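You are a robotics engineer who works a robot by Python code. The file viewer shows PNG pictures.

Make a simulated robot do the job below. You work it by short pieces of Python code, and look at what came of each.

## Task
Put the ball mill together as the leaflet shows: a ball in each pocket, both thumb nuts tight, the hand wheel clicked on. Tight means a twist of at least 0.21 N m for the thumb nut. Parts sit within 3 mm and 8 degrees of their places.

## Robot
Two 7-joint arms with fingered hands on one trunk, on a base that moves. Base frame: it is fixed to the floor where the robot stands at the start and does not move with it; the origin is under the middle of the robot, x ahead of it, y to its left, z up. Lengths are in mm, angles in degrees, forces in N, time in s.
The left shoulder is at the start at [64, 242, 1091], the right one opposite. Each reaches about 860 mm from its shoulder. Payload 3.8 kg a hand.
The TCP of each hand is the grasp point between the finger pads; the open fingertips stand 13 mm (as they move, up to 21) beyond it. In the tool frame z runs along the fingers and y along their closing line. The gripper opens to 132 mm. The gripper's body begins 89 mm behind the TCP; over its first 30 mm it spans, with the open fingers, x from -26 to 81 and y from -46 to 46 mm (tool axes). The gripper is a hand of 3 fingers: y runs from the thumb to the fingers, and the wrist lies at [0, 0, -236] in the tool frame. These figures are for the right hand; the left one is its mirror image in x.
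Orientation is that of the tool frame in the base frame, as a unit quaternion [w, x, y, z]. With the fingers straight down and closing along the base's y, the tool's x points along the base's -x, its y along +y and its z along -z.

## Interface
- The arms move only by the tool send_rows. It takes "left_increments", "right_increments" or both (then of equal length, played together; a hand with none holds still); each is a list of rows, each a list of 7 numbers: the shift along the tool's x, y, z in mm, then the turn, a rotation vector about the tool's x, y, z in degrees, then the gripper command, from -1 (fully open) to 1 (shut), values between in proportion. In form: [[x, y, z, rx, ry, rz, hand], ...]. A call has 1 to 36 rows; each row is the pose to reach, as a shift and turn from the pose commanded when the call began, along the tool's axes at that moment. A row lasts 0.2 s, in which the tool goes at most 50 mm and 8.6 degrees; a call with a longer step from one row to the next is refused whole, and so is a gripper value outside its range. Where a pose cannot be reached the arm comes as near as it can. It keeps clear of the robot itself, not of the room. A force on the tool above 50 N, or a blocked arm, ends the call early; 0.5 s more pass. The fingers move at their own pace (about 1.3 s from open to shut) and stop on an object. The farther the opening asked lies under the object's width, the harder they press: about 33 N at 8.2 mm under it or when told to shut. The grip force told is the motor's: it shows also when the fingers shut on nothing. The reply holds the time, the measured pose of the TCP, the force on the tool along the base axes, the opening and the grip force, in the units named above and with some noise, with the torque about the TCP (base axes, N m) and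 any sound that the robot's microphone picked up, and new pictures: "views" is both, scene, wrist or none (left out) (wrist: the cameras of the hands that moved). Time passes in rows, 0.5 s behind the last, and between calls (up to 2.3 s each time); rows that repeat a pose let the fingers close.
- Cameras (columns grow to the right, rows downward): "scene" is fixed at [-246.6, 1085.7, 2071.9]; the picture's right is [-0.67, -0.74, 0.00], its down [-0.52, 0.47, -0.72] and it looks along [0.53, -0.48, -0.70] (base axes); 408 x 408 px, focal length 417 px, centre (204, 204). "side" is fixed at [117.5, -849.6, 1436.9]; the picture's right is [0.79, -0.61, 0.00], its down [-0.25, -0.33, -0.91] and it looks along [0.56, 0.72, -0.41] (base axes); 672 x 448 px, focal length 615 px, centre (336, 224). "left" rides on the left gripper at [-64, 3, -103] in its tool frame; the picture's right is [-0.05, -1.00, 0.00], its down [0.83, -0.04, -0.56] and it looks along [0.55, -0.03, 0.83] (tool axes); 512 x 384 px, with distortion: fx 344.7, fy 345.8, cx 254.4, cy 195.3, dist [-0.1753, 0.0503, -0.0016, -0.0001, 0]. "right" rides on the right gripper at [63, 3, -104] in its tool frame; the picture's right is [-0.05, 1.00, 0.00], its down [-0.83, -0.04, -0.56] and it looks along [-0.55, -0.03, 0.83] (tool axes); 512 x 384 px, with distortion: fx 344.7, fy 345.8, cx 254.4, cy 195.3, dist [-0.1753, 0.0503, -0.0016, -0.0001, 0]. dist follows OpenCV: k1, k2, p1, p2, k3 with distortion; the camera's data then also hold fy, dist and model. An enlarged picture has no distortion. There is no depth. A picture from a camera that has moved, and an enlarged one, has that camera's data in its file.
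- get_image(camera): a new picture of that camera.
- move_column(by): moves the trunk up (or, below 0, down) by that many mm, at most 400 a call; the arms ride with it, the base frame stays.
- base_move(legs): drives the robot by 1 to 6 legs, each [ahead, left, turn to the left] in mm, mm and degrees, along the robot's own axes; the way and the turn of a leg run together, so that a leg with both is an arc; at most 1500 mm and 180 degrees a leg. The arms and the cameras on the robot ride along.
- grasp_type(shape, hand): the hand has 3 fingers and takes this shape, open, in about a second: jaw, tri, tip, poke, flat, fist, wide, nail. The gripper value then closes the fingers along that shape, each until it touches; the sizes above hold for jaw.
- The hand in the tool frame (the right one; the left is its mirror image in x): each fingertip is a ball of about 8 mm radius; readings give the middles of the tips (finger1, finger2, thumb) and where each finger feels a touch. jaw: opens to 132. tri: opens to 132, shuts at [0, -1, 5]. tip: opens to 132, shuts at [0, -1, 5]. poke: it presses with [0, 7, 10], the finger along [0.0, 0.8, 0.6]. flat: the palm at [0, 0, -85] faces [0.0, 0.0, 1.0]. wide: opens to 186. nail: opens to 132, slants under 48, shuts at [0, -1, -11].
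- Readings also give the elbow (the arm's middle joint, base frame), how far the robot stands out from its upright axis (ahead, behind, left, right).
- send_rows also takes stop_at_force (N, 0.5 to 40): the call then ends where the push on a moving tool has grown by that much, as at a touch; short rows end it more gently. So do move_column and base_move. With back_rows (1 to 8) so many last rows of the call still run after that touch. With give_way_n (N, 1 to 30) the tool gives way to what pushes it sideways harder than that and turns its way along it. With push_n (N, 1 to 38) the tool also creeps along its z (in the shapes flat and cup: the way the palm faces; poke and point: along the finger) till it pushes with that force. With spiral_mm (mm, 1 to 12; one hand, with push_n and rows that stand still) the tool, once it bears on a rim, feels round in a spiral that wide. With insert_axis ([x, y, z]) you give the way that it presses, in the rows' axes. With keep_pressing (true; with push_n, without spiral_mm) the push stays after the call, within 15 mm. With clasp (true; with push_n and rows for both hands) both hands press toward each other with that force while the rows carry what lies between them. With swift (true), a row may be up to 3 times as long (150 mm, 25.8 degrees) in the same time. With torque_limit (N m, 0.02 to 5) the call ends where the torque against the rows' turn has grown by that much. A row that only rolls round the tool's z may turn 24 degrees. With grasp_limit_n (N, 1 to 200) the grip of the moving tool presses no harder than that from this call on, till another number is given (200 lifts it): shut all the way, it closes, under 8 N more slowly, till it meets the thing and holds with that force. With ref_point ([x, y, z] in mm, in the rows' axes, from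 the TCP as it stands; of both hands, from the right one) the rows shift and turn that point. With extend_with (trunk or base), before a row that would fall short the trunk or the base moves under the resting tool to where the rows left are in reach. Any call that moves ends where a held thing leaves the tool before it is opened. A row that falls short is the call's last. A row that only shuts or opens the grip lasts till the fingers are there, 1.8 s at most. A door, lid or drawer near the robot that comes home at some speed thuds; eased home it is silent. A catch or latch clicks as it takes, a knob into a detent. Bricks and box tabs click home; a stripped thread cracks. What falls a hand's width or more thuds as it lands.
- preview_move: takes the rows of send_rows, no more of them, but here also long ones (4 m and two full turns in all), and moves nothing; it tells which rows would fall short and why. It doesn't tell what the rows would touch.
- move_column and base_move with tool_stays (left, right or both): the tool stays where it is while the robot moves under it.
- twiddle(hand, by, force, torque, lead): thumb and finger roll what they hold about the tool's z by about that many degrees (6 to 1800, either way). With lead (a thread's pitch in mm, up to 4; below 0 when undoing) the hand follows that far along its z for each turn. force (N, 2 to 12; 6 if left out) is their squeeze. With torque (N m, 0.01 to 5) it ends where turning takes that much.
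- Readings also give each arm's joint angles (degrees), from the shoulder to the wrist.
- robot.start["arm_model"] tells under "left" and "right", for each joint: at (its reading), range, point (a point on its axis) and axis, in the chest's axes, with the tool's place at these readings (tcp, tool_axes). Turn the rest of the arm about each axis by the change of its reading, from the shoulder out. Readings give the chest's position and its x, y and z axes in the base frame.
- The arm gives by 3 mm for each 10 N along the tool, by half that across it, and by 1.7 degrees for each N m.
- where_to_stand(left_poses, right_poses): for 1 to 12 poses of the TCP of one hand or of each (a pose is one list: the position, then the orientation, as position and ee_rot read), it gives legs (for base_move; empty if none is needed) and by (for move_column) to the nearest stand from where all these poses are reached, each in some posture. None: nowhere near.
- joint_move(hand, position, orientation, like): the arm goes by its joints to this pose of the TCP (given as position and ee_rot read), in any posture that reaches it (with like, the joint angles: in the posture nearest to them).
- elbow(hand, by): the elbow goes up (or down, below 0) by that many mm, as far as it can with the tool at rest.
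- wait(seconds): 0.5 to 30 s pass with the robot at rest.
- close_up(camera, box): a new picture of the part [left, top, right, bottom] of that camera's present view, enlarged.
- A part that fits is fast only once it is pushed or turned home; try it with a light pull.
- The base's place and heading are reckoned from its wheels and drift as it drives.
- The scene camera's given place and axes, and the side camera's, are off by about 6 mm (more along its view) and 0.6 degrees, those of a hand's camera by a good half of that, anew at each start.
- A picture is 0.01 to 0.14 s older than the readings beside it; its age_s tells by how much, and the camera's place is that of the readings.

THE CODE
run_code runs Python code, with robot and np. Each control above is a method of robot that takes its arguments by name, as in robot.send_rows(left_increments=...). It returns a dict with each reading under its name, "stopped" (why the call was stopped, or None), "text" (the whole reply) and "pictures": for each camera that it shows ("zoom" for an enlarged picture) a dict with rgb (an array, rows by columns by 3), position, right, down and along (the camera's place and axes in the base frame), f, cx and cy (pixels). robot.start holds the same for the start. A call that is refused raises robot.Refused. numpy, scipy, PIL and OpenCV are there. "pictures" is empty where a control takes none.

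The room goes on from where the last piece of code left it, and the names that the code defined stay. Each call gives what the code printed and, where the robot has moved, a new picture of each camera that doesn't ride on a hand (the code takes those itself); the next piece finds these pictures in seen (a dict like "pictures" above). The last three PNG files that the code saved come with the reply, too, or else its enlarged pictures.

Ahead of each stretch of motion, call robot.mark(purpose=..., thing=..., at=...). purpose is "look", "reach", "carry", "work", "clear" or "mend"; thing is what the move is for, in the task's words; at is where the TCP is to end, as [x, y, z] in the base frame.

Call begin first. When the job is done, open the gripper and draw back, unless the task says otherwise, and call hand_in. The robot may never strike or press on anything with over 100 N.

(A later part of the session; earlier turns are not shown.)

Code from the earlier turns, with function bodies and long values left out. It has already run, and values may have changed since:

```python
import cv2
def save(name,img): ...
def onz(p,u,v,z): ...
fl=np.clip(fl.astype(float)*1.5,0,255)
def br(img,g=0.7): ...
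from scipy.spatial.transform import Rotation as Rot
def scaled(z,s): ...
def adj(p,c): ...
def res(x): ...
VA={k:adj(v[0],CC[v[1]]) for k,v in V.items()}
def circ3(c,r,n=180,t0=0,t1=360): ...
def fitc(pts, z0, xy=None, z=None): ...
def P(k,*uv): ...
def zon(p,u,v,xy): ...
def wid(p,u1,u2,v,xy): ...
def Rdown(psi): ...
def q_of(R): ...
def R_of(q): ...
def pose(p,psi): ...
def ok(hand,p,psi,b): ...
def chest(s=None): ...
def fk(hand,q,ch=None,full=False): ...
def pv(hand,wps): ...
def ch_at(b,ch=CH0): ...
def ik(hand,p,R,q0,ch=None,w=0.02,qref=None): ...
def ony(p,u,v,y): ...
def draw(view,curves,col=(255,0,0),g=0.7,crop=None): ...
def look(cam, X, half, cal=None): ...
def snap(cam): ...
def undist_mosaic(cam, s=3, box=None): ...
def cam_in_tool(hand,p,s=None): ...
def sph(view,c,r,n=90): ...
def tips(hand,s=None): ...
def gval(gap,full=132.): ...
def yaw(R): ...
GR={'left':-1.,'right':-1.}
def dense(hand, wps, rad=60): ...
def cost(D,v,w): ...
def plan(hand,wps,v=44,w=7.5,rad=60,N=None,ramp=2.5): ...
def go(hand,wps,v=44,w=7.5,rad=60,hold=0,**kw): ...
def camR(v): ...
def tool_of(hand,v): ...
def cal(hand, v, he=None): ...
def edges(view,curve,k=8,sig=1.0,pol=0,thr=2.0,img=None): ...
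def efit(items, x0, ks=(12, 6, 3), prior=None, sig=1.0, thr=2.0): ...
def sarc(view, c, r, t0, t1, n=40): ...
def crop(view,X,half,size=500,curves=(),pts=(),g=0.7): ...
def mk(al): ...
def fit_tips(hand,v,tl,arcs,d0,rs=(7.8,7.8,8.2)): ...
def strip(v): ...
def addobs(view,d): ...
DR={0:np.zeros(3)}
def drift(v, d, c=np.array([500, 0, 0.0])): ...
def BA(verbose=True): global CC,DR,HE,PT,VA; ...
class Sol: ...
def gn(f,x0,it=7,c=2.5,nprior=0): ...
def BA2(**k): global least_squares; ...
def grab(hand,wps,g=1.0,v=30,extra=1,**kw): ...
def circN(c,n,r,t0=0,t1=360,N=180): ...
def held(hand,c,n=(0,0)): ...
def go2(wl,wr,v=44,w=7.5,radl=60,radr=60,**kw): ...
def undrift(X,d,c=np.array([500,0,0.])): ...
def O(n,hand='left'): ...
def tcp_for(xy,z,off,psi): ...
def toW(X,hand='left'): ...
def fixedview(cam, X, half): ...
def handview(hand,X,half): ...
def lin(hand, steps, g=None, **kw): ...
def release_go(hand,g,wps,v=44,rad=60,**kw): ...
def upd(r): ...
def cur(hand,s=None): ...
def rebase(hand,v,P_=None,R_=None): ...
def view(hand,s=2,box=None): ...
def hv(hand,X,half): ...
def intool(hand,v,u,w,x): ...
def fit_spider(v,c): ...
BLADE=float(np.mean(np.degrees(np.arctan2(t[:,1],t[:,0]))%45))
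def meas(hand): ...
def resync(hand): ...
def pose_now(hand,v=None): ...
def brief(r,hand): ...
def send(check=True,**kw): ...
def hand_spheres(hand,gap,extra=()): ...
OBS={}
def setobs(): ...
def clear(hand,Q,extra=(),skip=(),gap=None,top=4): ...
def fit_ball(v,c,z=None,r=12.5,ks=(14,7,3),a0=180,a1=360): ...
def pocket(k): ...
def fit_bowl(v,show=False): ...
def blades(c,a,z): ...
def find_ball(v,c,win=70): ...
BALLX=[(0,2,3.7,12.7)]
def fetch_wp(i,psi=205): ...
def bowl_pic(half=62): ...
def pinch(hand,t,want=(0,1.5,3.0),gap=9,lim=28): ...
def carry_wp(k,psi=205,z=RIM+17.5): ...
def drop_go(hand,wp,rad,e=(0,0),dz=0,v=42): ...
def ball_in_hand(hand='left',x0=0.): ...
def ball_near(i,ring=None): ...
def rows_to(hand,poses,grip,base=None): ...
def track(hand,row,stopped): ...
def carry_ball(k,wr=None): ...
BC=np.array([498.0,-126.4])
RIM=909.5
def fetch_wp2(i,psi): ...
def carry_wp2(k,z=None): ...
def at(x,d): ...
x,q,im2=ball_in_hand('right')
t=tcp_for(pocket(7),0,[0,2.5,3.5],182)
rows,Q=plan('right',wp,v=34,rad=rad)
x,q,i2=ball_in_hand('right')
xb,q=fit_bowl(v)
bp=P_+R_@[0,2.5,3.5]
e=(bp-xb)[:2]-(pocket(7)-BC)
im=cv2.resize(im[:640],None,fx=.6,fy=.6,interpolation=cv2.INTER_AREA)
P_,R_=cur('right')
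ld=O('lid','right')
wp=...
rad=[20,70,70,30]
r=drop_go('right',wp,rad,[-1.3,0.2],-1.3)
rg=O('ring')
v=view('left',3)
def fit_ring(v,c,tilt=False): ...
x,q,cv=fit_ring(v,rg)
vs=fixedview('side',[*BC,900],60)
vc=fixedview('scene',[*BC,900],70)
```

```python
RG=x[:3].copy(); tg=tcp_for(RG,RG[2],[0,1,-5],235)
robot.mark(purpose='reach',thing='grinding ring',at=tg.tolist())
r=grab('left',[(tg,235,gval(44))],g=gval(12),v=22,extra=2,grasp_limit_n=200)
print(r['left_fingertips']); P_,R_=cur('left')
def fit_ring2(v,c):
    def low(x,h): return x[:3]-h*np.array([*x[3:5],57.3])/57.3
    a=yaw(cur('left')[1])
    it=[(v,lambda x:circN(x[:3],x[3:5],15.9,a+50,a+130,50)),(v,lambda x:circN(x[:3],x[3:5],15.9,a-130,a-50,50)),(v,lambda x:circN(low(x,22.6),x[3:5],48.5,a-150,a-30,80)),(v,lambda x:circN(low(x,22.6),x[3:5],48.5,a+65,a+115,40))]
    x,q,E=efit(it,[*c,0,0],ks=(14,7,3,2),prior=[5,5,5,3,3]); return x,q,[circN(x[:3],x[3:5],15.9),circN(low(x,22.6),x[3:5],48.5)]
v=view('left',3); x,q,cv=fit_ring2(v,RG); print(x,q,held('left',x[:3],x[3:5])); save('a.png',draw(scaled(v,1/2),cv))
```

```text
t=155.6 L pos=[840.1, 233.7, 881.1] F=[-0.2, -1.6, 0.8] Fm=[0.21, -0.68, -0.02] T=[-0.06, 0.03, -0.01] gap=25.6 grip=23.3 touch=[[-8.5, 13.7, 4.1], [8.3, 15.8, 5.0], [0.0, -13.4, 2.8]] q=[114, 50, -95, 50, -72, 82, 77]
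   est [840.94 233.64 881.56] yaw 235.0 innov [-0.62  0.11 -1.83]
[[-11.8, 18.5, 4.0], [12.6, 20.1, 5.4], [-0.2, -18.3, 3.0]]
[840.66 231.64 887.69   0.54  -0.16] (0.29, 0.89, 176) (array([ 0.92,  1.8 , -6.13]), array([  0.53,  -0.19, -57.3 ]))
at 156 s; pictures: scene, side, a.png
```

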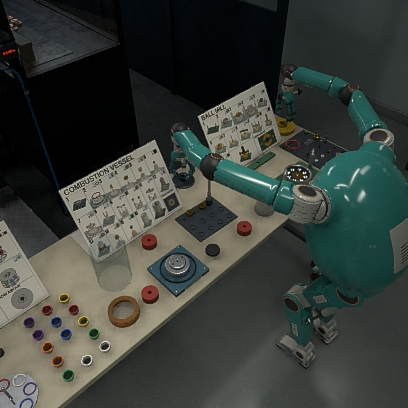

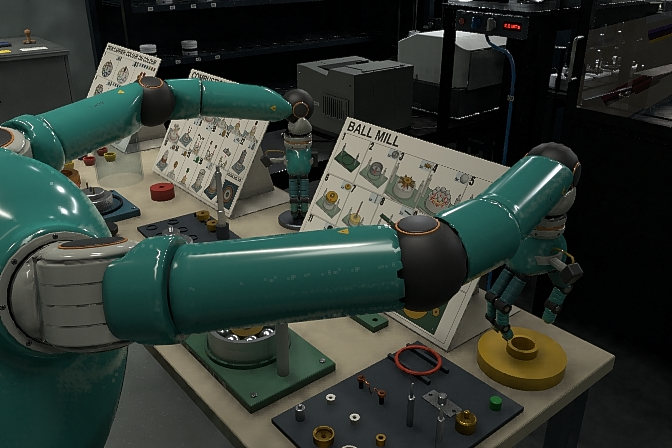

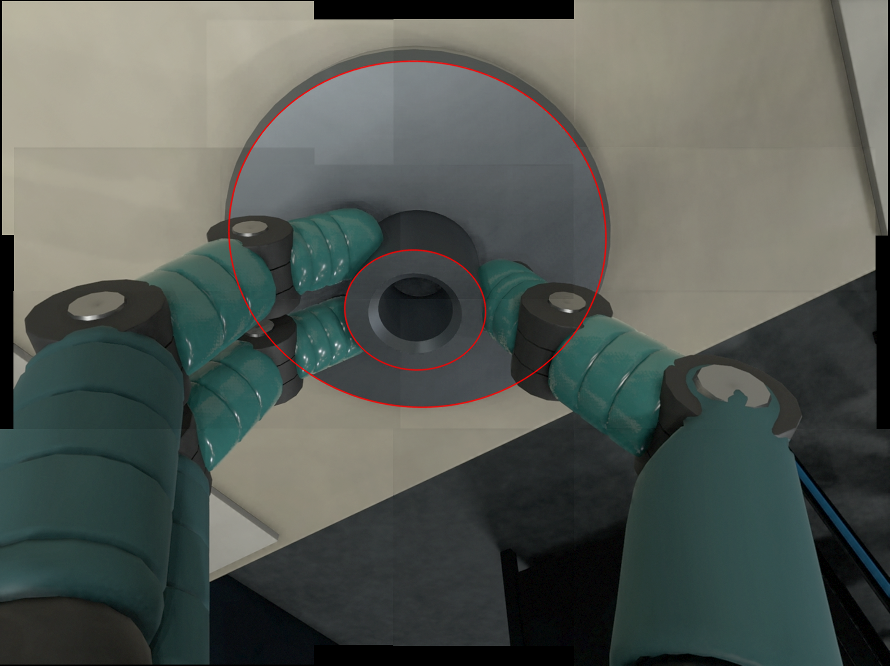

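```python
def disc(z,r,h=6,c=(0,1.5),n=14): return [(c[0]+(r-h)*np.cos(a),c[1]+(r-h)*np.sin(a),z,h) for a in np.linspace(0,2*np.pi,n,endpoint=False)]
for k in('ring','ring boss'): OBS.pop(k,None)
BC=np.array([498.3,-126.6]); P_,R_=cur('left'); tg=tcp_for(BC,RIM+7,[0.9,1.8,30],205)
wp=[([P_[0],P_[1],940],235),([745,185,965],232),([640,110,965],222),([605,-120,960],207),([tg[0],tg[1],957],205),(tg,205)]; rad=[35,50,60,70,8]
rows,Q=plan('left',wp,v=36,rad=rad,ramp=4); c=clear('left',Q,disc(24,50,n=24),gap=26); print(len(rows),c,Q[:3,2])
assert c[1][1][0]>12
robot.mark(purpose='carry',thing='grinding ring',at=tg.tolist())
r=send(left_increments=rows); P_,R_=cur('left')
v=view('left',3); x,q,cv=fit_ring2(v,P_+R_@[0.9,1.8,-6]); print(x,q,held('left',x[:3],x[3:5]))
a=yaw(R_); xb,q,E=efit([(v,lambda x:circ3(x[:3],59.7,120,a-160,a-20))],[*BC,RIM],ks=(14,7,3,2),prior=[5,5,.5]); print(xb,q)
save('a.png',draw(scaled(v,2/3),cv+[circ3(xb,59.7)]))
```

```text
21 [('bowl', (6.5, [500, -125, 946])), ('leaf0', (35.3, [728, 172, 964])), ('postL', (36.3, [507, -125, 956])), ('postR', (36.3, [505, -125, 954]))] [886.05 899.49 921.65]
t=160.3 L pos=[496.9, -122.1, 945.8] F=[-0.4, 0.2, -8.7] T=[0.04, 0.04, -0.03] gap=24.8 grip=32.6 touch=[[-8.3, 13.3, 4.3], [6.9, 15.7, 5.7], [0.2, -12.6, 2.5]] q=[137, 28, -87, 109, -69, 74, 130]
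   est [ 497.07 -122.08  946.03] yaw 205.0 innov [-2.48  2.94 -0.47]
[ 495.52 -124.05  951.47   -1.09   -2.03] (0.35, 0.77, 185) (array([ 1.13,  2.23, -5.44]), array([  1.4 ,   1.84, -57.3 ]))
[ 497.47 -126.65  909.62] (0.23, 1.0, 106)
at 160 s; pictures: scene, side, a.png
```

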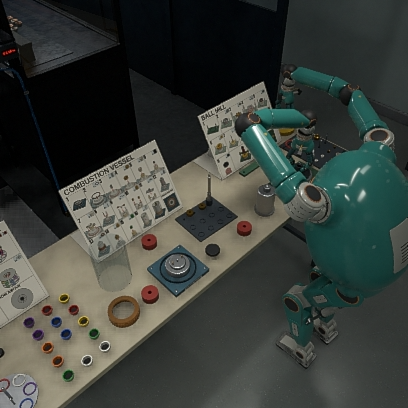

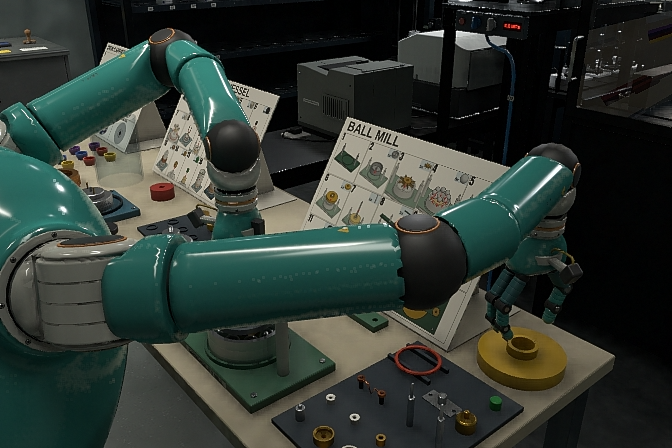

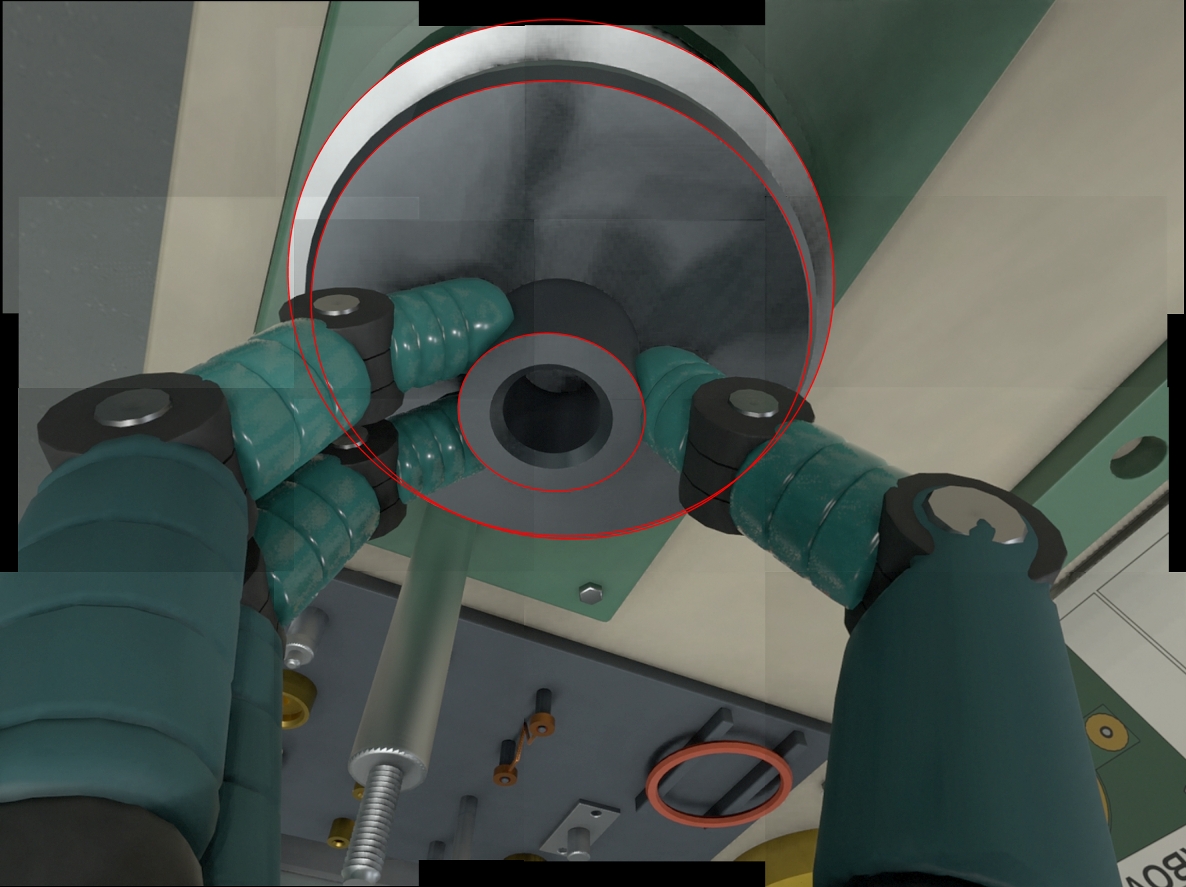

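```python
def place_rows(hand,pt,n,xy,dzs,g=None,dyaw=0.,k0=2):
    # pt: point of the held thing (base), n: its lean (deg); level it about pt, bring pt over xy, then sink by dzs
    P_,R_=cur(hand); nn=np.array([n[0],n[1],57.3]); nn/=np.linalg.norm(nn); rv=np.cross(nn,[0,0,1.])+np.radians([0,0,dyaw]); rows=[]
    for i,dz in enumerate(dzs):
        f=min(1,(i+1)/k0); Rr=Rot.from_rotvec(rv*f).as_matrix(); q=np.array(pt)+np.r_[f*(np.array(xy[:2])-pt[:2]),-dz]
        Pn=q+Rr@(P_-pt); rows.append([float(a) for a in np.r_[R_.T@(Pn-P_),np.degrees(R_.T@rv*f),GR[hand] if g is None else g]])
    return rows
bot=x[:3]-33*np.array([x[3],x[4],57.3])/57.3
robot.mark(purpose='carry',thing='grinding ring',at=[498.5,-126,933])
r=send(left_increments=place_rows('left',bot,x[3:5],xb[:2],[1,3,6,9,11,12.5,14,15.5,17]),stop_at_force=6); P_,R_=cur('left')
v=view('left',3); x,q,cv=fit_ring2(v,P_+R_@[1.1,2.2,-5.4]); print(x,q,held('left',x[:3],x[3:5]))
a=yaw(R_); xb,q,E=efit([(v,lambda x:circ3(x[:3],59.7,120,a-160,a-20)),(v,lambda x:circ3(x[:3],59.7,40,a+65,a+115))],[*BC,RIM],ks=(14,7,3,2),prior=[5,5,2]); print(xb,q,'height over rim',x[2]-xb[2])
save('a.png',draw(scaled(v,1/2),cv+[circ3(xb,59.7)]))
```

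```text
t=162.4 L stopped=stopped in row 8 (left hand): the force on the tool changed by as much as was asked; the c pos=[500.4, -124.5, 935.2] F=[0.8, 0.0, -9.9] T=[0.0, -0.01, -0.03] gap=24.8 grip=33.2 touch=[[-8.3, 14.1, 3.5], [7.6, 15.4, 5.3], [0.3, -13.0, 3.0]] q=[135, 28, -87, 109, -70, 72, 130]
   est [ 500.16 -125.05  935.49] yaw 205.0 innov [ 1.24 -0.18  6.53]
[ 498.82 -126.78  940.98    0.47    0.12] (0.33, 0.8, 186) (array([ 1.12,  2.11, -5.4 ]), array([  1.39,   1.33, -57.27]))
[ 498.23 -126.46  910.63] (0.38, 0.9, 126) height over rim 30.351112977212438
at 162 s; pictures: scene, side, a.png
```

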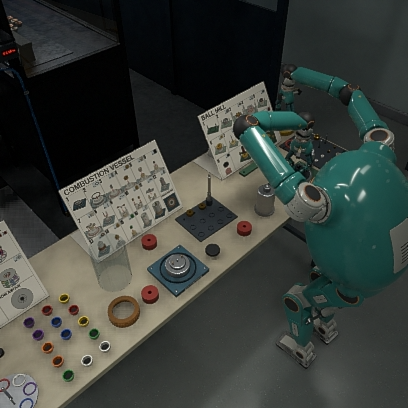

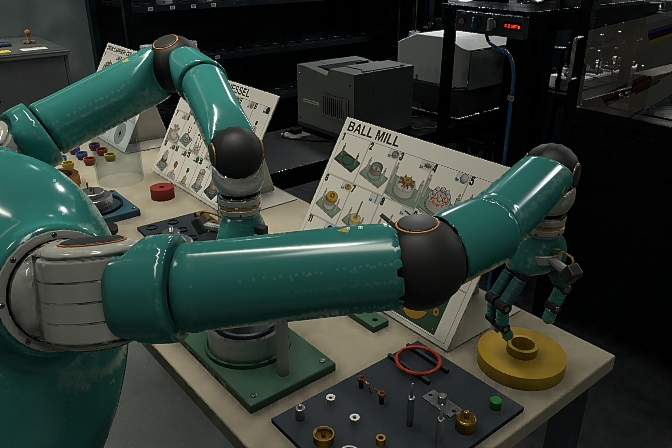

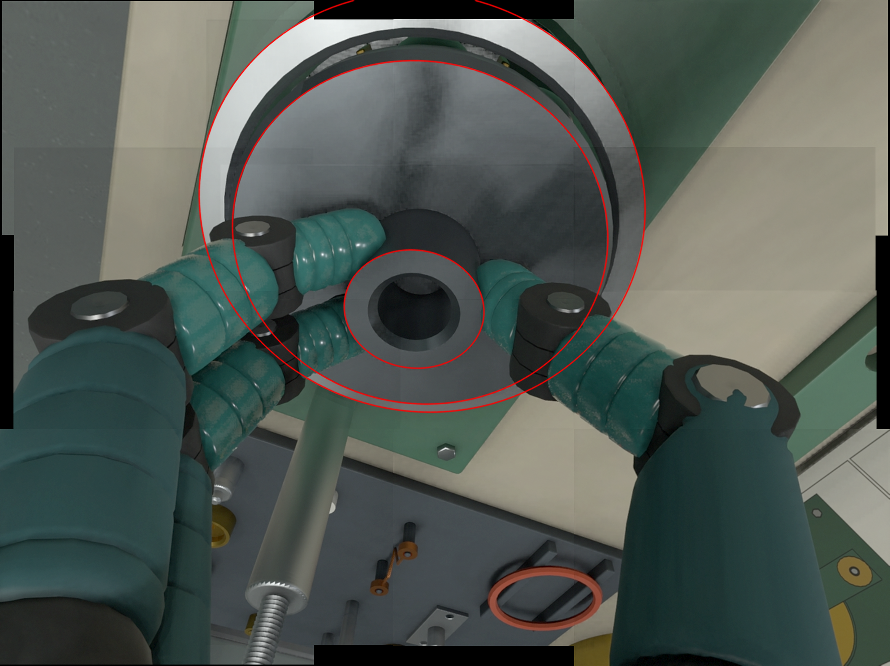

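```python
ld=O('lid','right'); v=view('right',3); a=yaw(cur('right')[1])
def lid_items(v,a,full=False):
    def low(x,h): return x[:3]-h*np.array([*x[3:5],57.3])/57.3
    if full: return [(v,lambda x:circN(x[:3],x[3:5],x[5])),(v,lambda x:circN(x[:3],x[3:5],x[6])),(v,lambda x:circN(low(x,x[7]),x[3:5],x[8]))]
x,q,E=efit(lid_items(v,a,True),[*ld,0,0,23,17.5,14.5,65],ks=(16,8,3,2),prior=[5,5,.3,.2,.2,1,1,2,2]); print(x,q); LD=x.copy()
save('a.png',draw(scaled(v,1/2),[it[1](x) for it in lid_items(v,a,True)]))
P_,R_=cur('left'); sh=O('shaft'); print(sh); g0=GR['left']; GR['left']=gval(42)
tl=tcp_for(sh,975,[0,3,0],205)
wl=[([P_[0],P_[1],975],205,gval(42)),([575,-60,1030],205,gval(42)),([tl[0]-10,tl[1]-50,1062],205,gval(40)),([tl[0],tl[1],1050],205,gval(40)),(tl,205,gval(36))]; radl=[20,70,40,20]
a_,Ql=plan('left',wl,rad=radl); print(len(a_),clear('left',Ql,skip=('bowl',))); GR['left']=g0
```

```text
[ 813.2  -402.27  888.67   -0.03   -0.07   22.85   17.33   13.96   64.61] (0.15, 0.98, 501)
[ 653.41  249.74 1020.56]
15 [('shaft', (8.0, [656, 251, 975])), ('studL', (42.0, [559, -67, 1018])), ('postL', (52.8, [547, -83, 1009])), ('postR', (55.8, [500, -125, 938]))]
at 162 s; pictures: a.png
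```

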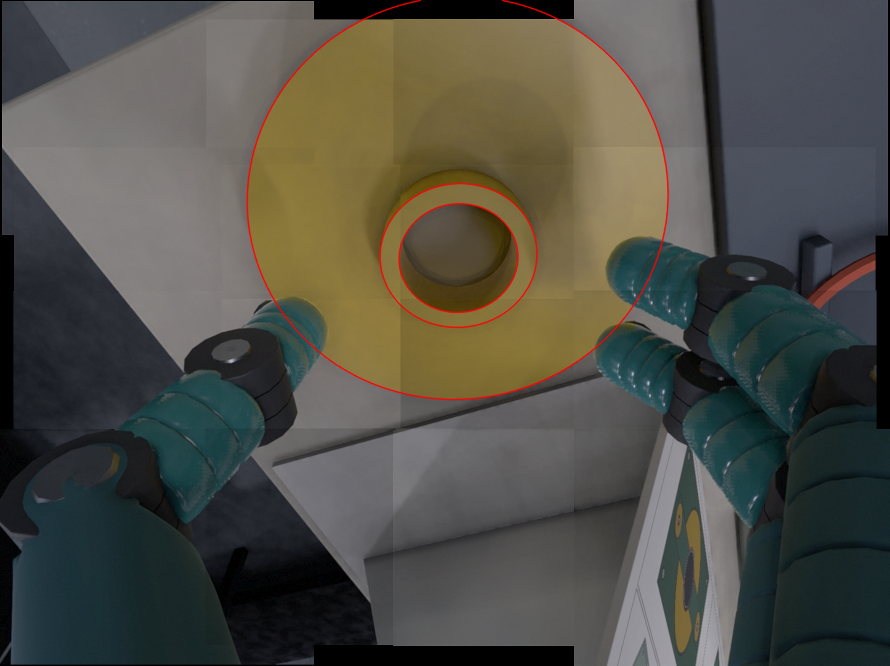

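```python
tr=tcp_for(LD,887.9,[0,0.5,2.3],165)
GR['left']=gval(42); a_,Ql=plan('left',wl,rad=radl); b_,Qr=plan('right',[(tr,165,gval(58))],N=len(a_)); GR['left']=g0
dl=[float(a) for a in cur('left')[1].T@[0,0,-1.0]]
robot.mark(purpose='reach',thing='lid and shaft',at=tr.tolist())
r=send(left_increments=[dl+[0,0,0,g0],dl+[0,0,0,gval(42)],dl+[0,0,0,gval(42)]]+a_+[a_[-1]],right_increments=[[0,0,0,0,0,0,GR['right']]]*3+b_+[b_[-1]])
def fit_lid(v,c,tilt=3):
    a=yaw(cur('right')[1])
    def low(x,h): return x[:3]-h*np.array([*x[3:5],57.3])/57.3
    it=[(v,lambda x:circN(x[:3],x[3:5],23,a+50,a+130,50)),(v,lambda x:circN(x[:3],x[3:5],23,a-130,a-50,50)),(v,lambda x:circN(x[:3],x[3:5],17.45)),(v,lambda x:circN(low(x,14),x[3:5],65,a+25,a+155,100)),(v,lambda x:circN(low(x,14),x[3:5],65,a-115,a-65,40))]
    x,q,E=efit(it,[*c,0,0],ks=(16,8,3,2),prior=[5,5,5,tilt,tilt]); return x,q,[circN(x[:3],x[3:5],23),circN(low(x,14),x[3:5],65)]
v=view('right',3); x,q,cv=fit_lid(v,[*LD[:2],887.9]); print(x,q,held('right',x[:3],x[3:5]))
vl=view('left',2); vc=fixedview('scene',[*BC,915],70)
save('a.png',np.hstack([draw(scaled(v,1/2),cv)[:660],cv2.resize(br(vl['rgb']),None,fx=.75,fy=.75,interpolation=cv2.INTER_AREA)[:660]])); save('b.png',br(vc['rgb']))
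```

```text
t=167.2 L pos=[658.0, 252.4, 973.0] F=[0.6, -0.1, 0.5] T=[0.01, 0.03, 0.01] gap=36.5 grip=0.0 q=[119, 84, -86, 107, -74, 88, 73]
   est [657.62 251.83 973.9 ] yaw 205.0 innov [ 2.28  1.25 -1.67]
t=167.2 R pos=[813.8, -401.6, 890.4] F=[0.2, -0.3, -0.1] T=[0.01, 0.02, 0.02] gap=58.3 grip=0.1 q=[100, 65, -72, 58, 94, -90, -149]
   est [ 813.44 -402.1   890.23] yaw 165.1 innov [-0.61  0.74  0.07]
[ 813.66 -401.91  886.92    0.01   -0.08] (0.16, 0.99, 397) (array([-0.25, -0.16,  3.31]), array([  0.05,  -0.  , -57.3 ]))
at 167 s; pictures: scene, side, a.png, b.png
```

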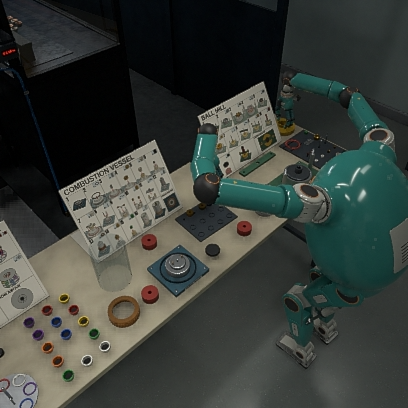

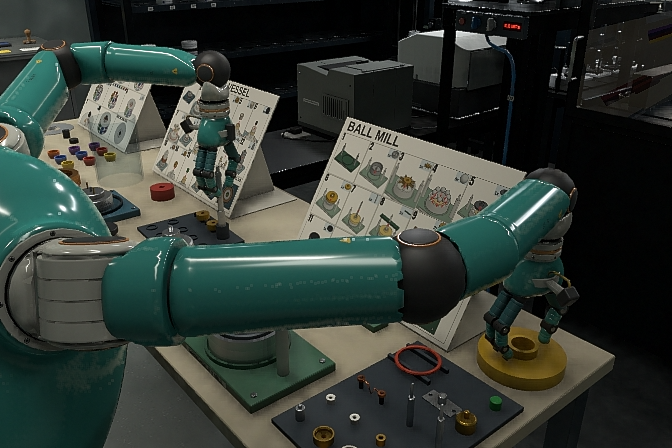

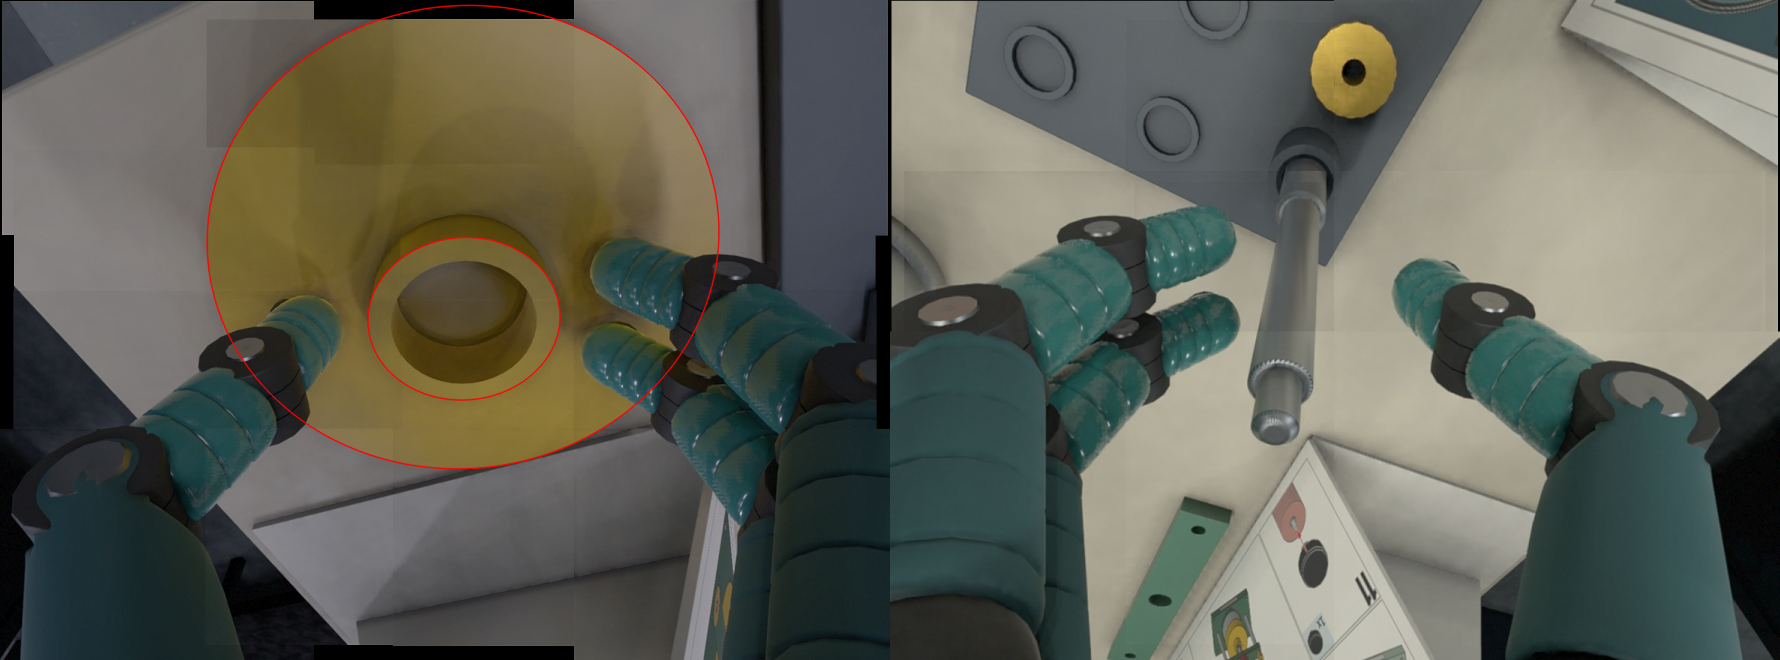

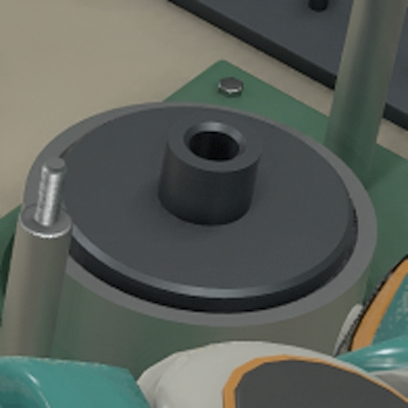

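```python
x1,q1,E=efit([(vc,lambda x:circ3([x[0],x[1],909.6],59.7,120,-150,20)),(vc,lambda x:circ3([x[0],x[1],909.6],59.7,60,100,190))],BC,ks=(8,4,2)); x2,q2,E2=efit([(vc,lambda x:circ3([x[0],x[1],939.2],15.9,60,-140,20))],BC,ks=(8,4,2)); print(x1,q1,x2,q2,x2-x1)
x3,q3,E3=efit([(vc,lambda x:circ3([x[0],x[1],916.6],48.5,120,-150,20)),(vc,lambda x:circ3([x[0],x[1],916.6],48.5,60,100,190))],BC,ks=(5,3,2)); print(x3,q3,x3-x1)
robot.mark(purpose='reach',thing='lid',at=[813.6,-402,888.7])
d=[-0.25,-0.5,1.5]; g=GR['right']
r=send(right_increments=[d+[0,0,0,g],d+[0,0,0,gval(29)],d+[0,0,0,gval(29)]],grasp_limit_n=200); print(r['right_fingertips'])
v=view('right',3); x,q,cv=fit_lid(v,x[:3]); print(x,q,held('right',x[:3],x[3:5]))
save('a.png',np.hstack([draw(scaled(v,1/2),cv)[:612],draw(scaled(vc,1.5),[circ3([*x1,909.6],59.7),circ3([*x2,939.2],15.9),circ3([*x3,916.6],48.5)])]))
```

```text
[ 500.02 -128.31] (0.31, 0.91, 176) [ 496.9  -125.75] (0.4, 0.73, 26) [-3.12  2.56]
[ 499.66 -128.49] (0.4, 0.89, 159) [-0.37 -0.18]
t=168.5 R pos=[814.3, -401.3, 888.6] F=[1.0, -0.4, -0.1] Fm=[0.07, -0.24, 0.04] T=[0.02, 0.06, 0.04] gap=38.2 grip=23.4 touch=[[9.2, 21.8, 5.5], [-9.3, 23.2, 5.0], [0.2, -19.5, 3.3]] q=[100, 64, -72, 57, 94, -90, -149]
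   est [ 814.09 -401.94  888.61] yaw 165.1 innov [ 0.3   0.13 -0.35]
[[12.1, 26.3, 5.4], [-12.0, 26.5, 4.8], [0.1, -26.3, 2.7]]
[ 812.44 -401.08  888.39   -0.59    0.1 ] (0.16, 0.99, 383) (array([-0.41,  1.82,  0.22]), array([  0.04,   0.67, -57.3 ]))
at 169 s; pictures: scene, side, a.png
```

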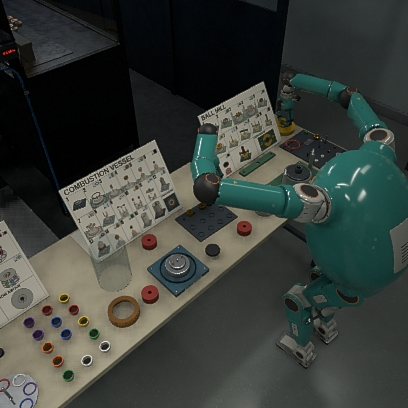

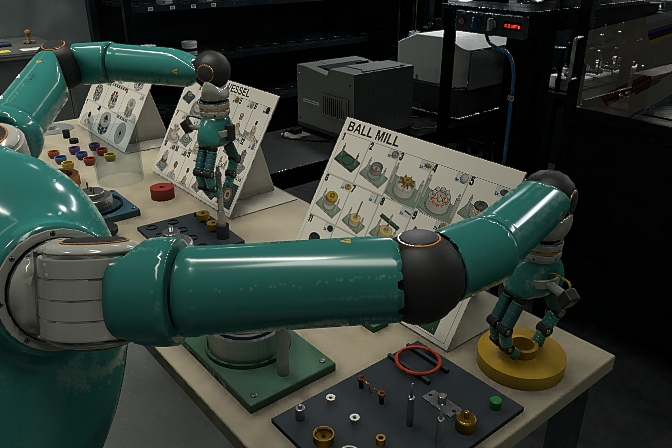

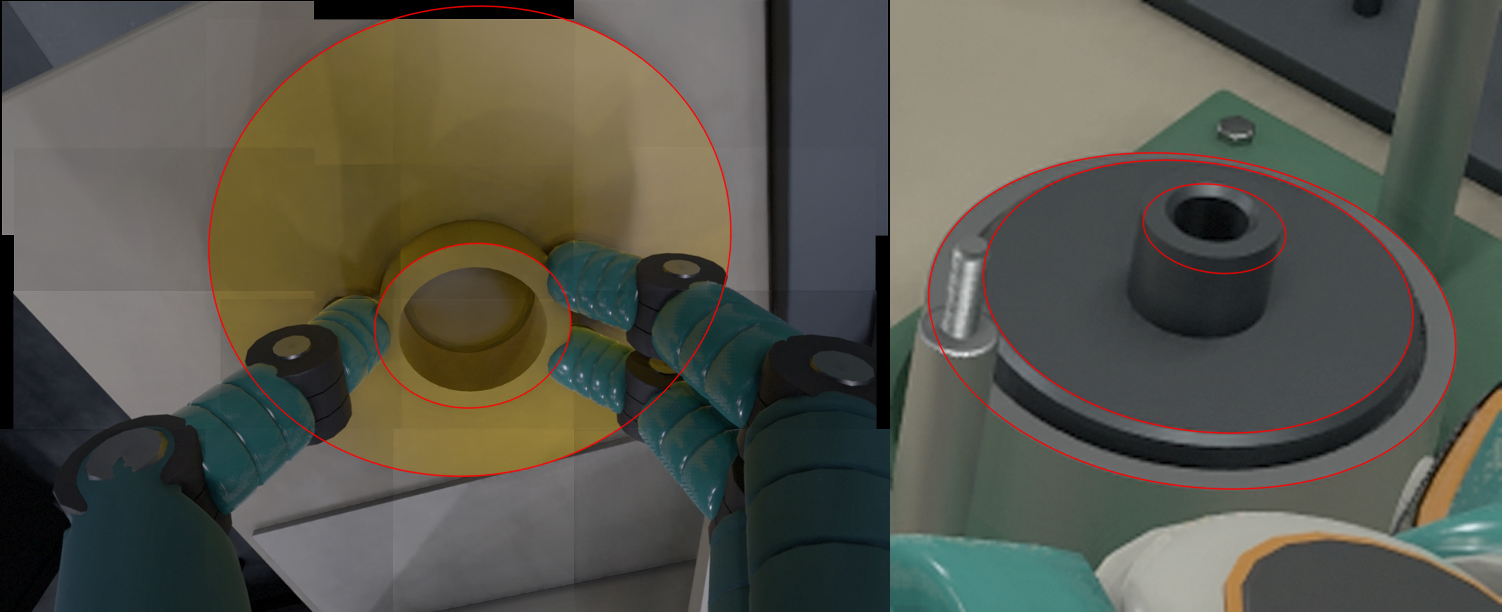

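```python
s2=VA['S2']; pa=onz(s2,1039,742,860); pb=onz(s2,1156,836,860); print(pa,zon(s2,1049,575,pa),pb,zon(s2,1168,660,pb))
OBS['rodA']=[*undrift(pa,DR[2])[:2],6,940]; OBS['rodB']=[*undrift(pb,DR[2])[:2],6,940]
for k in('lid','lid boss'): OBS.pop(k,None)
OBS['ring boss']=[*BC,16,940]
P_,R_=cur('right'); tg=tcp_for(BC,929,[-0.4,1.8,36.5],182)
wp=[([P_[0]-3,P_[1]-3,975],165),([680,-390,1000],170),([625,-130,998],182),([tg[0],tg[1],994],182),(tg,182)]; rad=[45,70,70,10]
rows,Q=plan('right',wp,v=36,rad=rad,ramp=4); c=clear('right',Q,disc(30,65,n=30)+disc(20,65,n=30),gap=38); print(len(rows),c,Q[-4:])
assert c[0][1][0]>10
robot.mark(purpose='carry',thing='lid',at=tg.tolist())
r=send(right_increments=rows); P_,R_=cur('right')
v=view('right',3); x,q,cv=fit_lid(v,P_+R_@[-0.4,1.8,0.5]); print(x,q,held('right',x[:3],x[3:5]))
save('a.png',draw(scaled(v,2/3),cv+[circ3([*BC,939.5],15.9),circ3([*BC,939.5],10.4)]+[circ3(O('postLsh'),9)]))
```

```text
[ 584.36 -409.29  860.  ] [ 583.99 -408.9   928.31] [ 584.64 -461.41  860.  ] [ 583.67 -460.23  929.7 ]
21 [('ring boss', (13.9, [500, -127, 966])), ('postR', (19.4, [504, -127, 986])), ('bowl', (19.5, [500, -127, 966])), ('postL', (22.3, [500, -127, 983]))] [[ 514.14 -127.28  994.45  182.      0.56]
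 [ 500.11 -126.94  982.79  182.      0.56]
 [ 500.11 -126.94  969.82  182.      0.56]
 [ 500.11 -126.94  965.5   182.      0.56]]
t=173.2 R pos=[500.0, -127.2, 966.1] F=[-0.6, -0.5, -1.8] T=[-0.02, -0.03, -0.03] gap=37.8 grip=33.5 touch=[[8.5, 21.6, 4.2], [-9.8, 22.9, 5.7], [-0.3, -20.4, 3.5]] q=[115, 61, -66, 135, 108, -91, -80]
   est [ 499.7  -127.19  965.77] yaw 182.0 innov [-0.73 -0.45  0.48]
[ 498.03 -126.71  965.37   -1.18   -0.2 ] (0.18, 0.97, 373) (array([-0.54,  1.65,  0.41]), array([  0.16,   1.23, -57.3 ]))
at 173 s; pictures: scene, side, a.png
```

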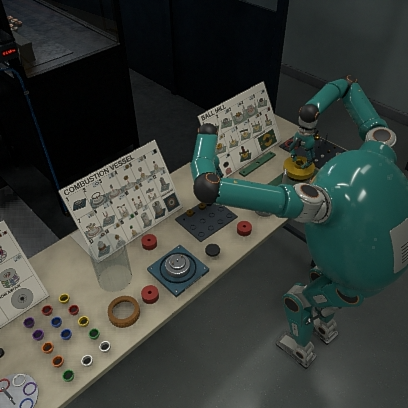

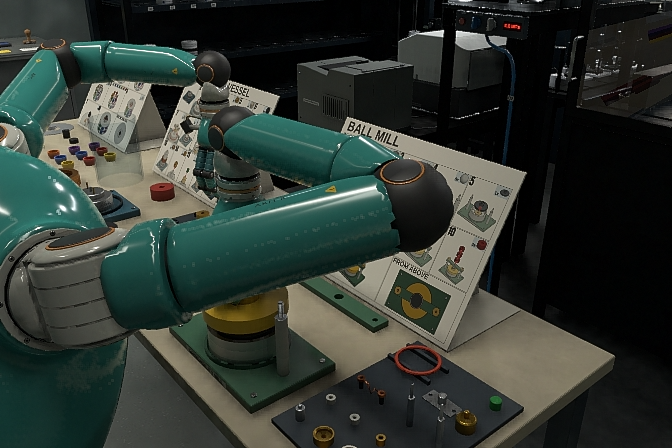

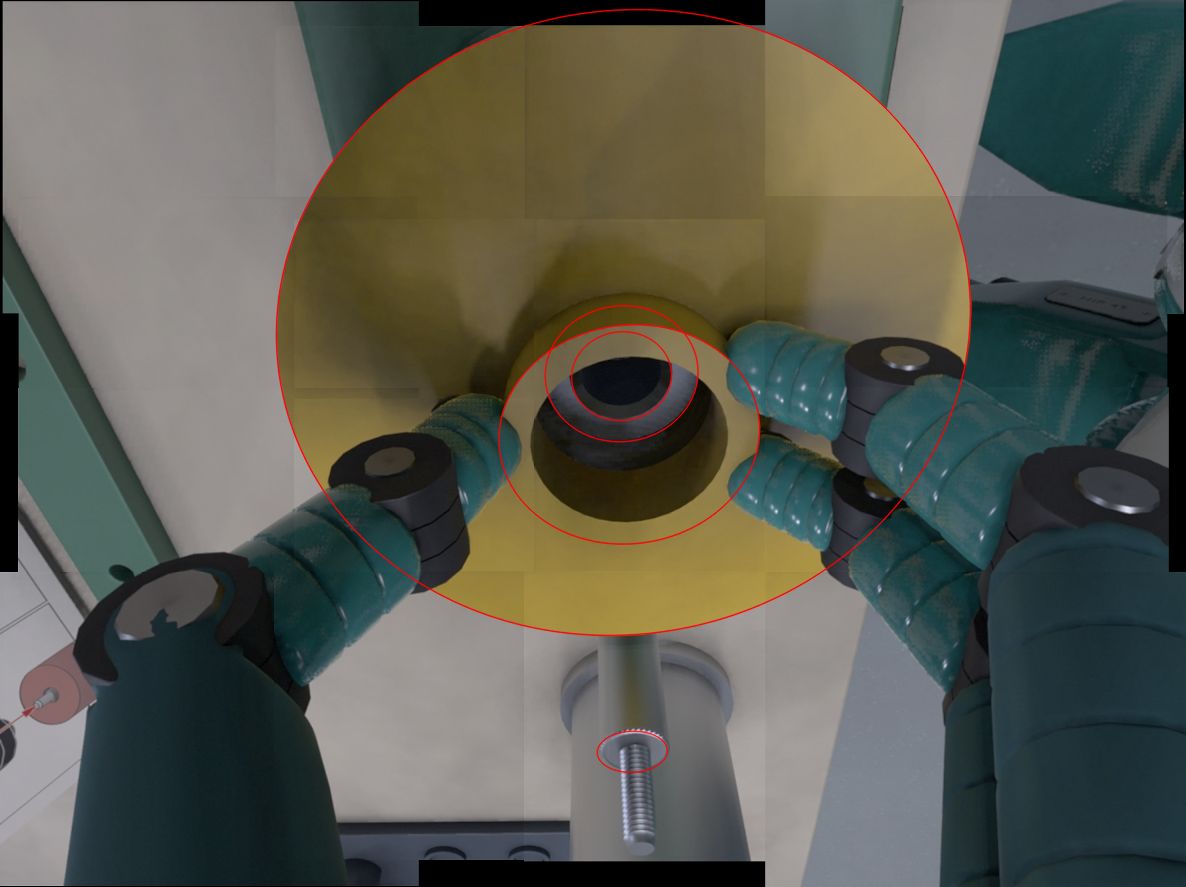

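```python
xr,q,E=efit([(v,lambda y:circ3([y[0],y[1],939.5],15.9,60,25,155)),(v,lambda y:circ3([y[0],y[1],939.5],10.4,60,10,170))],BC,ks=(7,3,2)); print(xr,q)
pt=x[:3]-18*np.array([x[3],x[4],57.3])/57.3
robot.mark(purpose='carry',thing='lid',at=[499.7,-127.1,935])
r=send(right_increments=place_rows('right',pt,x[3:5],(xr+BC)/2,[2,5,8,11,15,18.5,21,24,27,29,31,33,35,37]),stop_at_force=5); P_,R_=cur('right')
v=view('right',3); x,q,cv=fit_lid(v,P_+R_@[-0.5,1.7,0.4]); print(x,q,held('right',x[:3],x[3:5]))
vs=fixedview('side',[*BC,905],55)
save('a.png',np.hstack([draw(scaled(v,1/2),cv)[:660],br(scaled(vs,1.5)['rgb'])[:660].clip(0,255)]))
```

```text
[ 498.45 -127.1 ] (0.32, 0.95, 109)
t=176.1 R stopped=stopped in row 12 (right hand): the force on the tool changed by as much as was asked; the pos=[501.9, -129.0, 938.6] F=[0.0, 0.3, -1.0] T=[0.02, -0.02, 0.03] gap=37.8 grip=33.1 touch=[[8.4, 20.8, 5.5], [-9.1, 23.7, 4.5], [0.2, -20.6, 3.7]] q=[112, 60, -68, 135, 104, -90, -80]
   est [ 501.19 -128.07  938.83] yaw 182.0 innov [ 1.13 -0.74 10.09]
[ 499.63 -127.62  938.53    0.03   -0.2 ] (0.24, 0.95, 369) (array([-0.5 ,  1.53,  0.33]), array([  0.4 ,   1.19, -57.29]))
at 176 s; pictures: scene, side, a.png
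```

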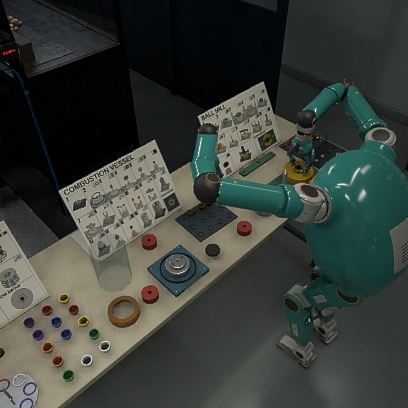

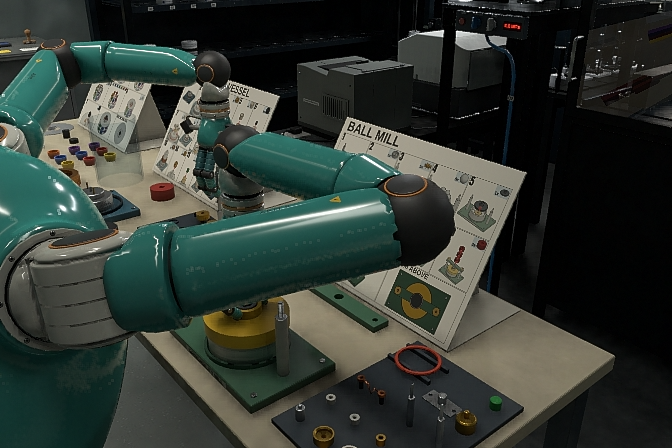

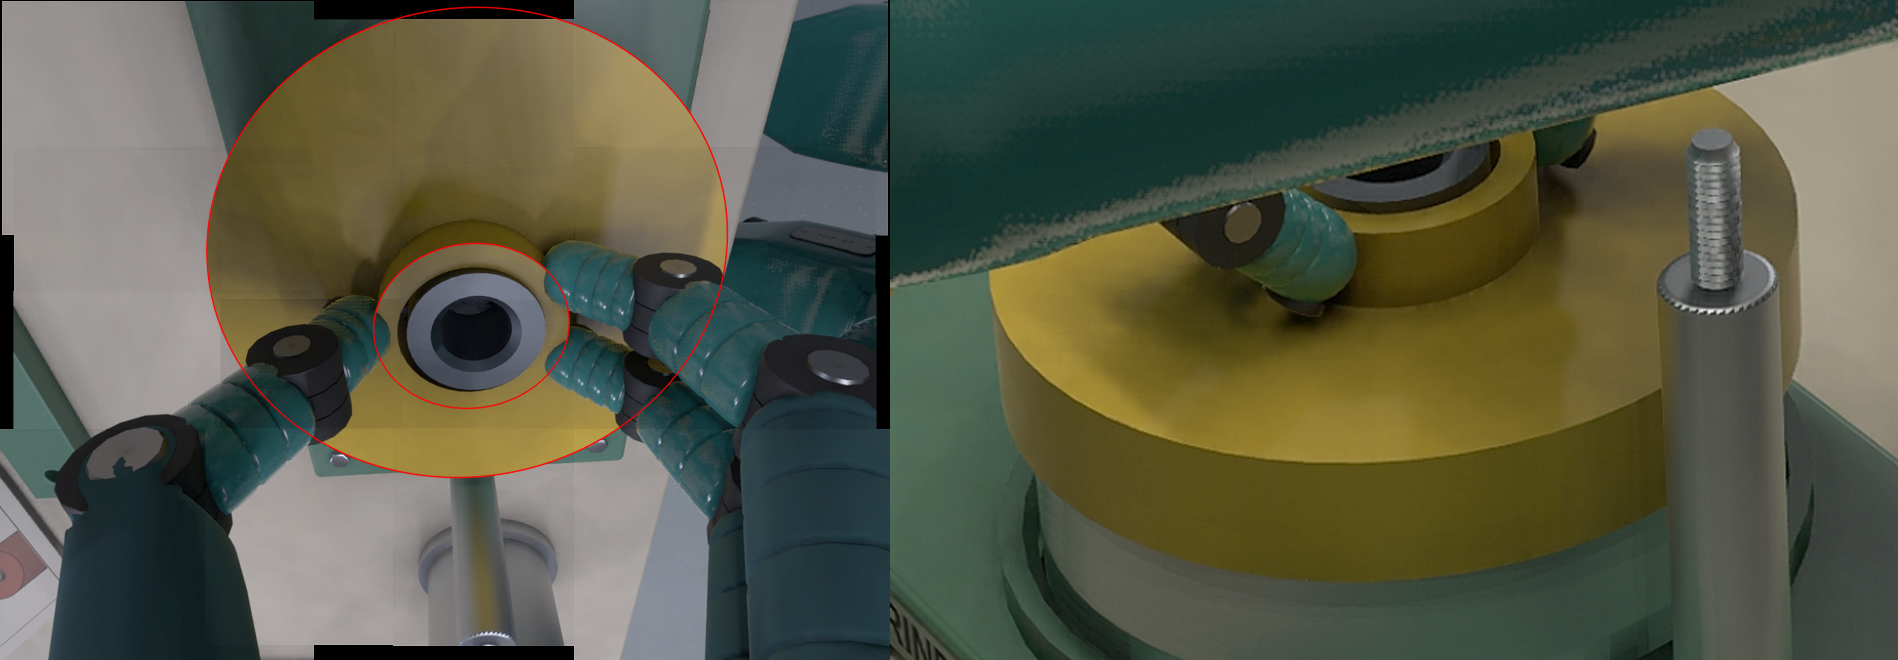

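```python
a1=cv2.resize(fl[740:920,450:630].astype(np.uint8),None,fx=3.5,fy=3.5,interpolation=cv2.INTER_CUBIC)
a2=cv2.resize(fl[980:1340,560:860].astype(np.uint8),None,fx=1.75,fy=1.75,interpolation=cv2.INTER_CUBIC)
a3=cv2.resize(fl[640:820,1100:1370].astype(np.uint8),None,fx=3.5,fy=3.5,interpolation=cv2.INTER_CUBIC)
save('a.png',np.hstack([a1,a2,a3]))
xr,q,E=efit([(v,lambda y:circ3(y,15.9)),(v,lambda y:circ3(y,10.4))],[*x[:2],939.5],ks=(10,5,2)); print('ring boss',xr,q,xr-x[:3])
P_,R_=cur('left'); vl=view('left',4,[200,60,330,290]); sh=O('shaft')
def side_line(v,a,b,r,s,n=30):
    a=np.array(a,float); b=np.array(b,float); u=(b-a)/np.linalg.norm(b-a); d=a-v['position']; d-=u*(d@u); L=np.linalg.norm(d); d/=L; w=np.cross(u,d)
    return a+np.outer(np.linspace(0,1,n),b-a)+r*(s*w*np.sqrt(1-r*r/L/L)-d*r/L)
def ax(x,h): return x[:3]-h*np.array([*x[3:5],57.3])/57.3
def shaft_items(v,holder=True):
    a=yaw(cur('left')[1]); it=[(v,lambda x,s=s:side_line(v,ax(x,18),ax(x,90),6,s)) for s in(1,-1)]+[(v,lambda x,s=s:side_line(v,ax(x,2),ax(x,10),4,s,15)) for s in(1,-1)]
    it+=[(v,lambda x:circN(ax(x,1.5),x[3:5],4,a+20,a+160,30))]
    return it
it=shaft_items(vl); xs,q,E=efit(it,[*sh,0,0],ks=(20,10,5,2),prior=[4,4,1,1,1]); print(xs,q,held('left',xs[:3],xs[3:5]),held('left',ax(xs,52)))
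save('b.png',draw(vl,[i[1](xs) for i in it]))
```

```text
ring boss [ 498.81 -129.47  941.99] (0.32, 0.96, 355) [-0.83 -1.85  3.46]
[ 652.65  249.95 1019.99    0.12    0.19] (0.11, 0.96, 121) (array([ -0.41,   5.27, -46.09]), array([ -0.14,  -0.22, -57.3 ])) (array([-0.29,  5.47,  5.91]), array([ -0.02,  -0.03, -57.3 ]))
at 176 s; pictures: b.png
```

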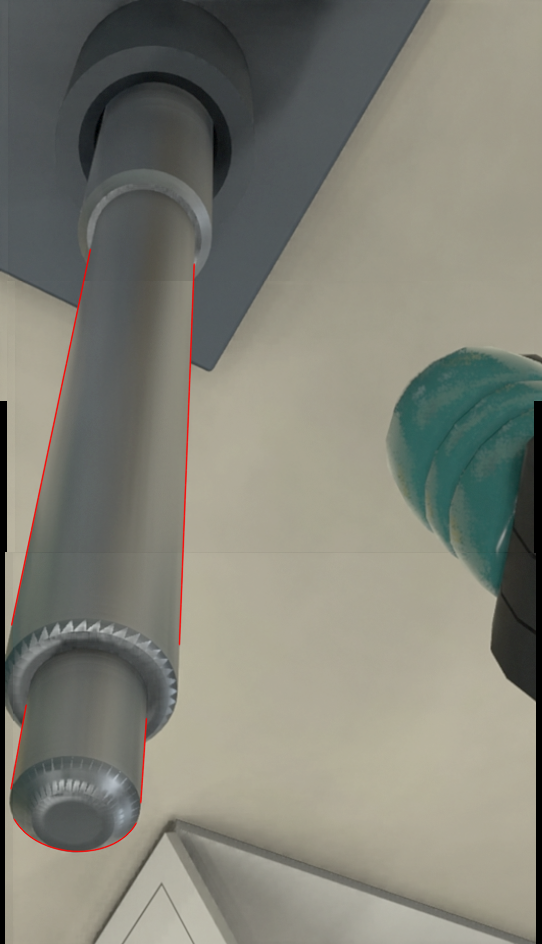

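```python
save('c.png',np.hstack([a1,a2,a3]))
```

```text
at 176 s; pictures: none, as the robot has not moved
```

```python
save('c.png',np.hstack([a1,a2,a3[:,150:800]]))
```

```text
at 176 s; pictures: c.png
```

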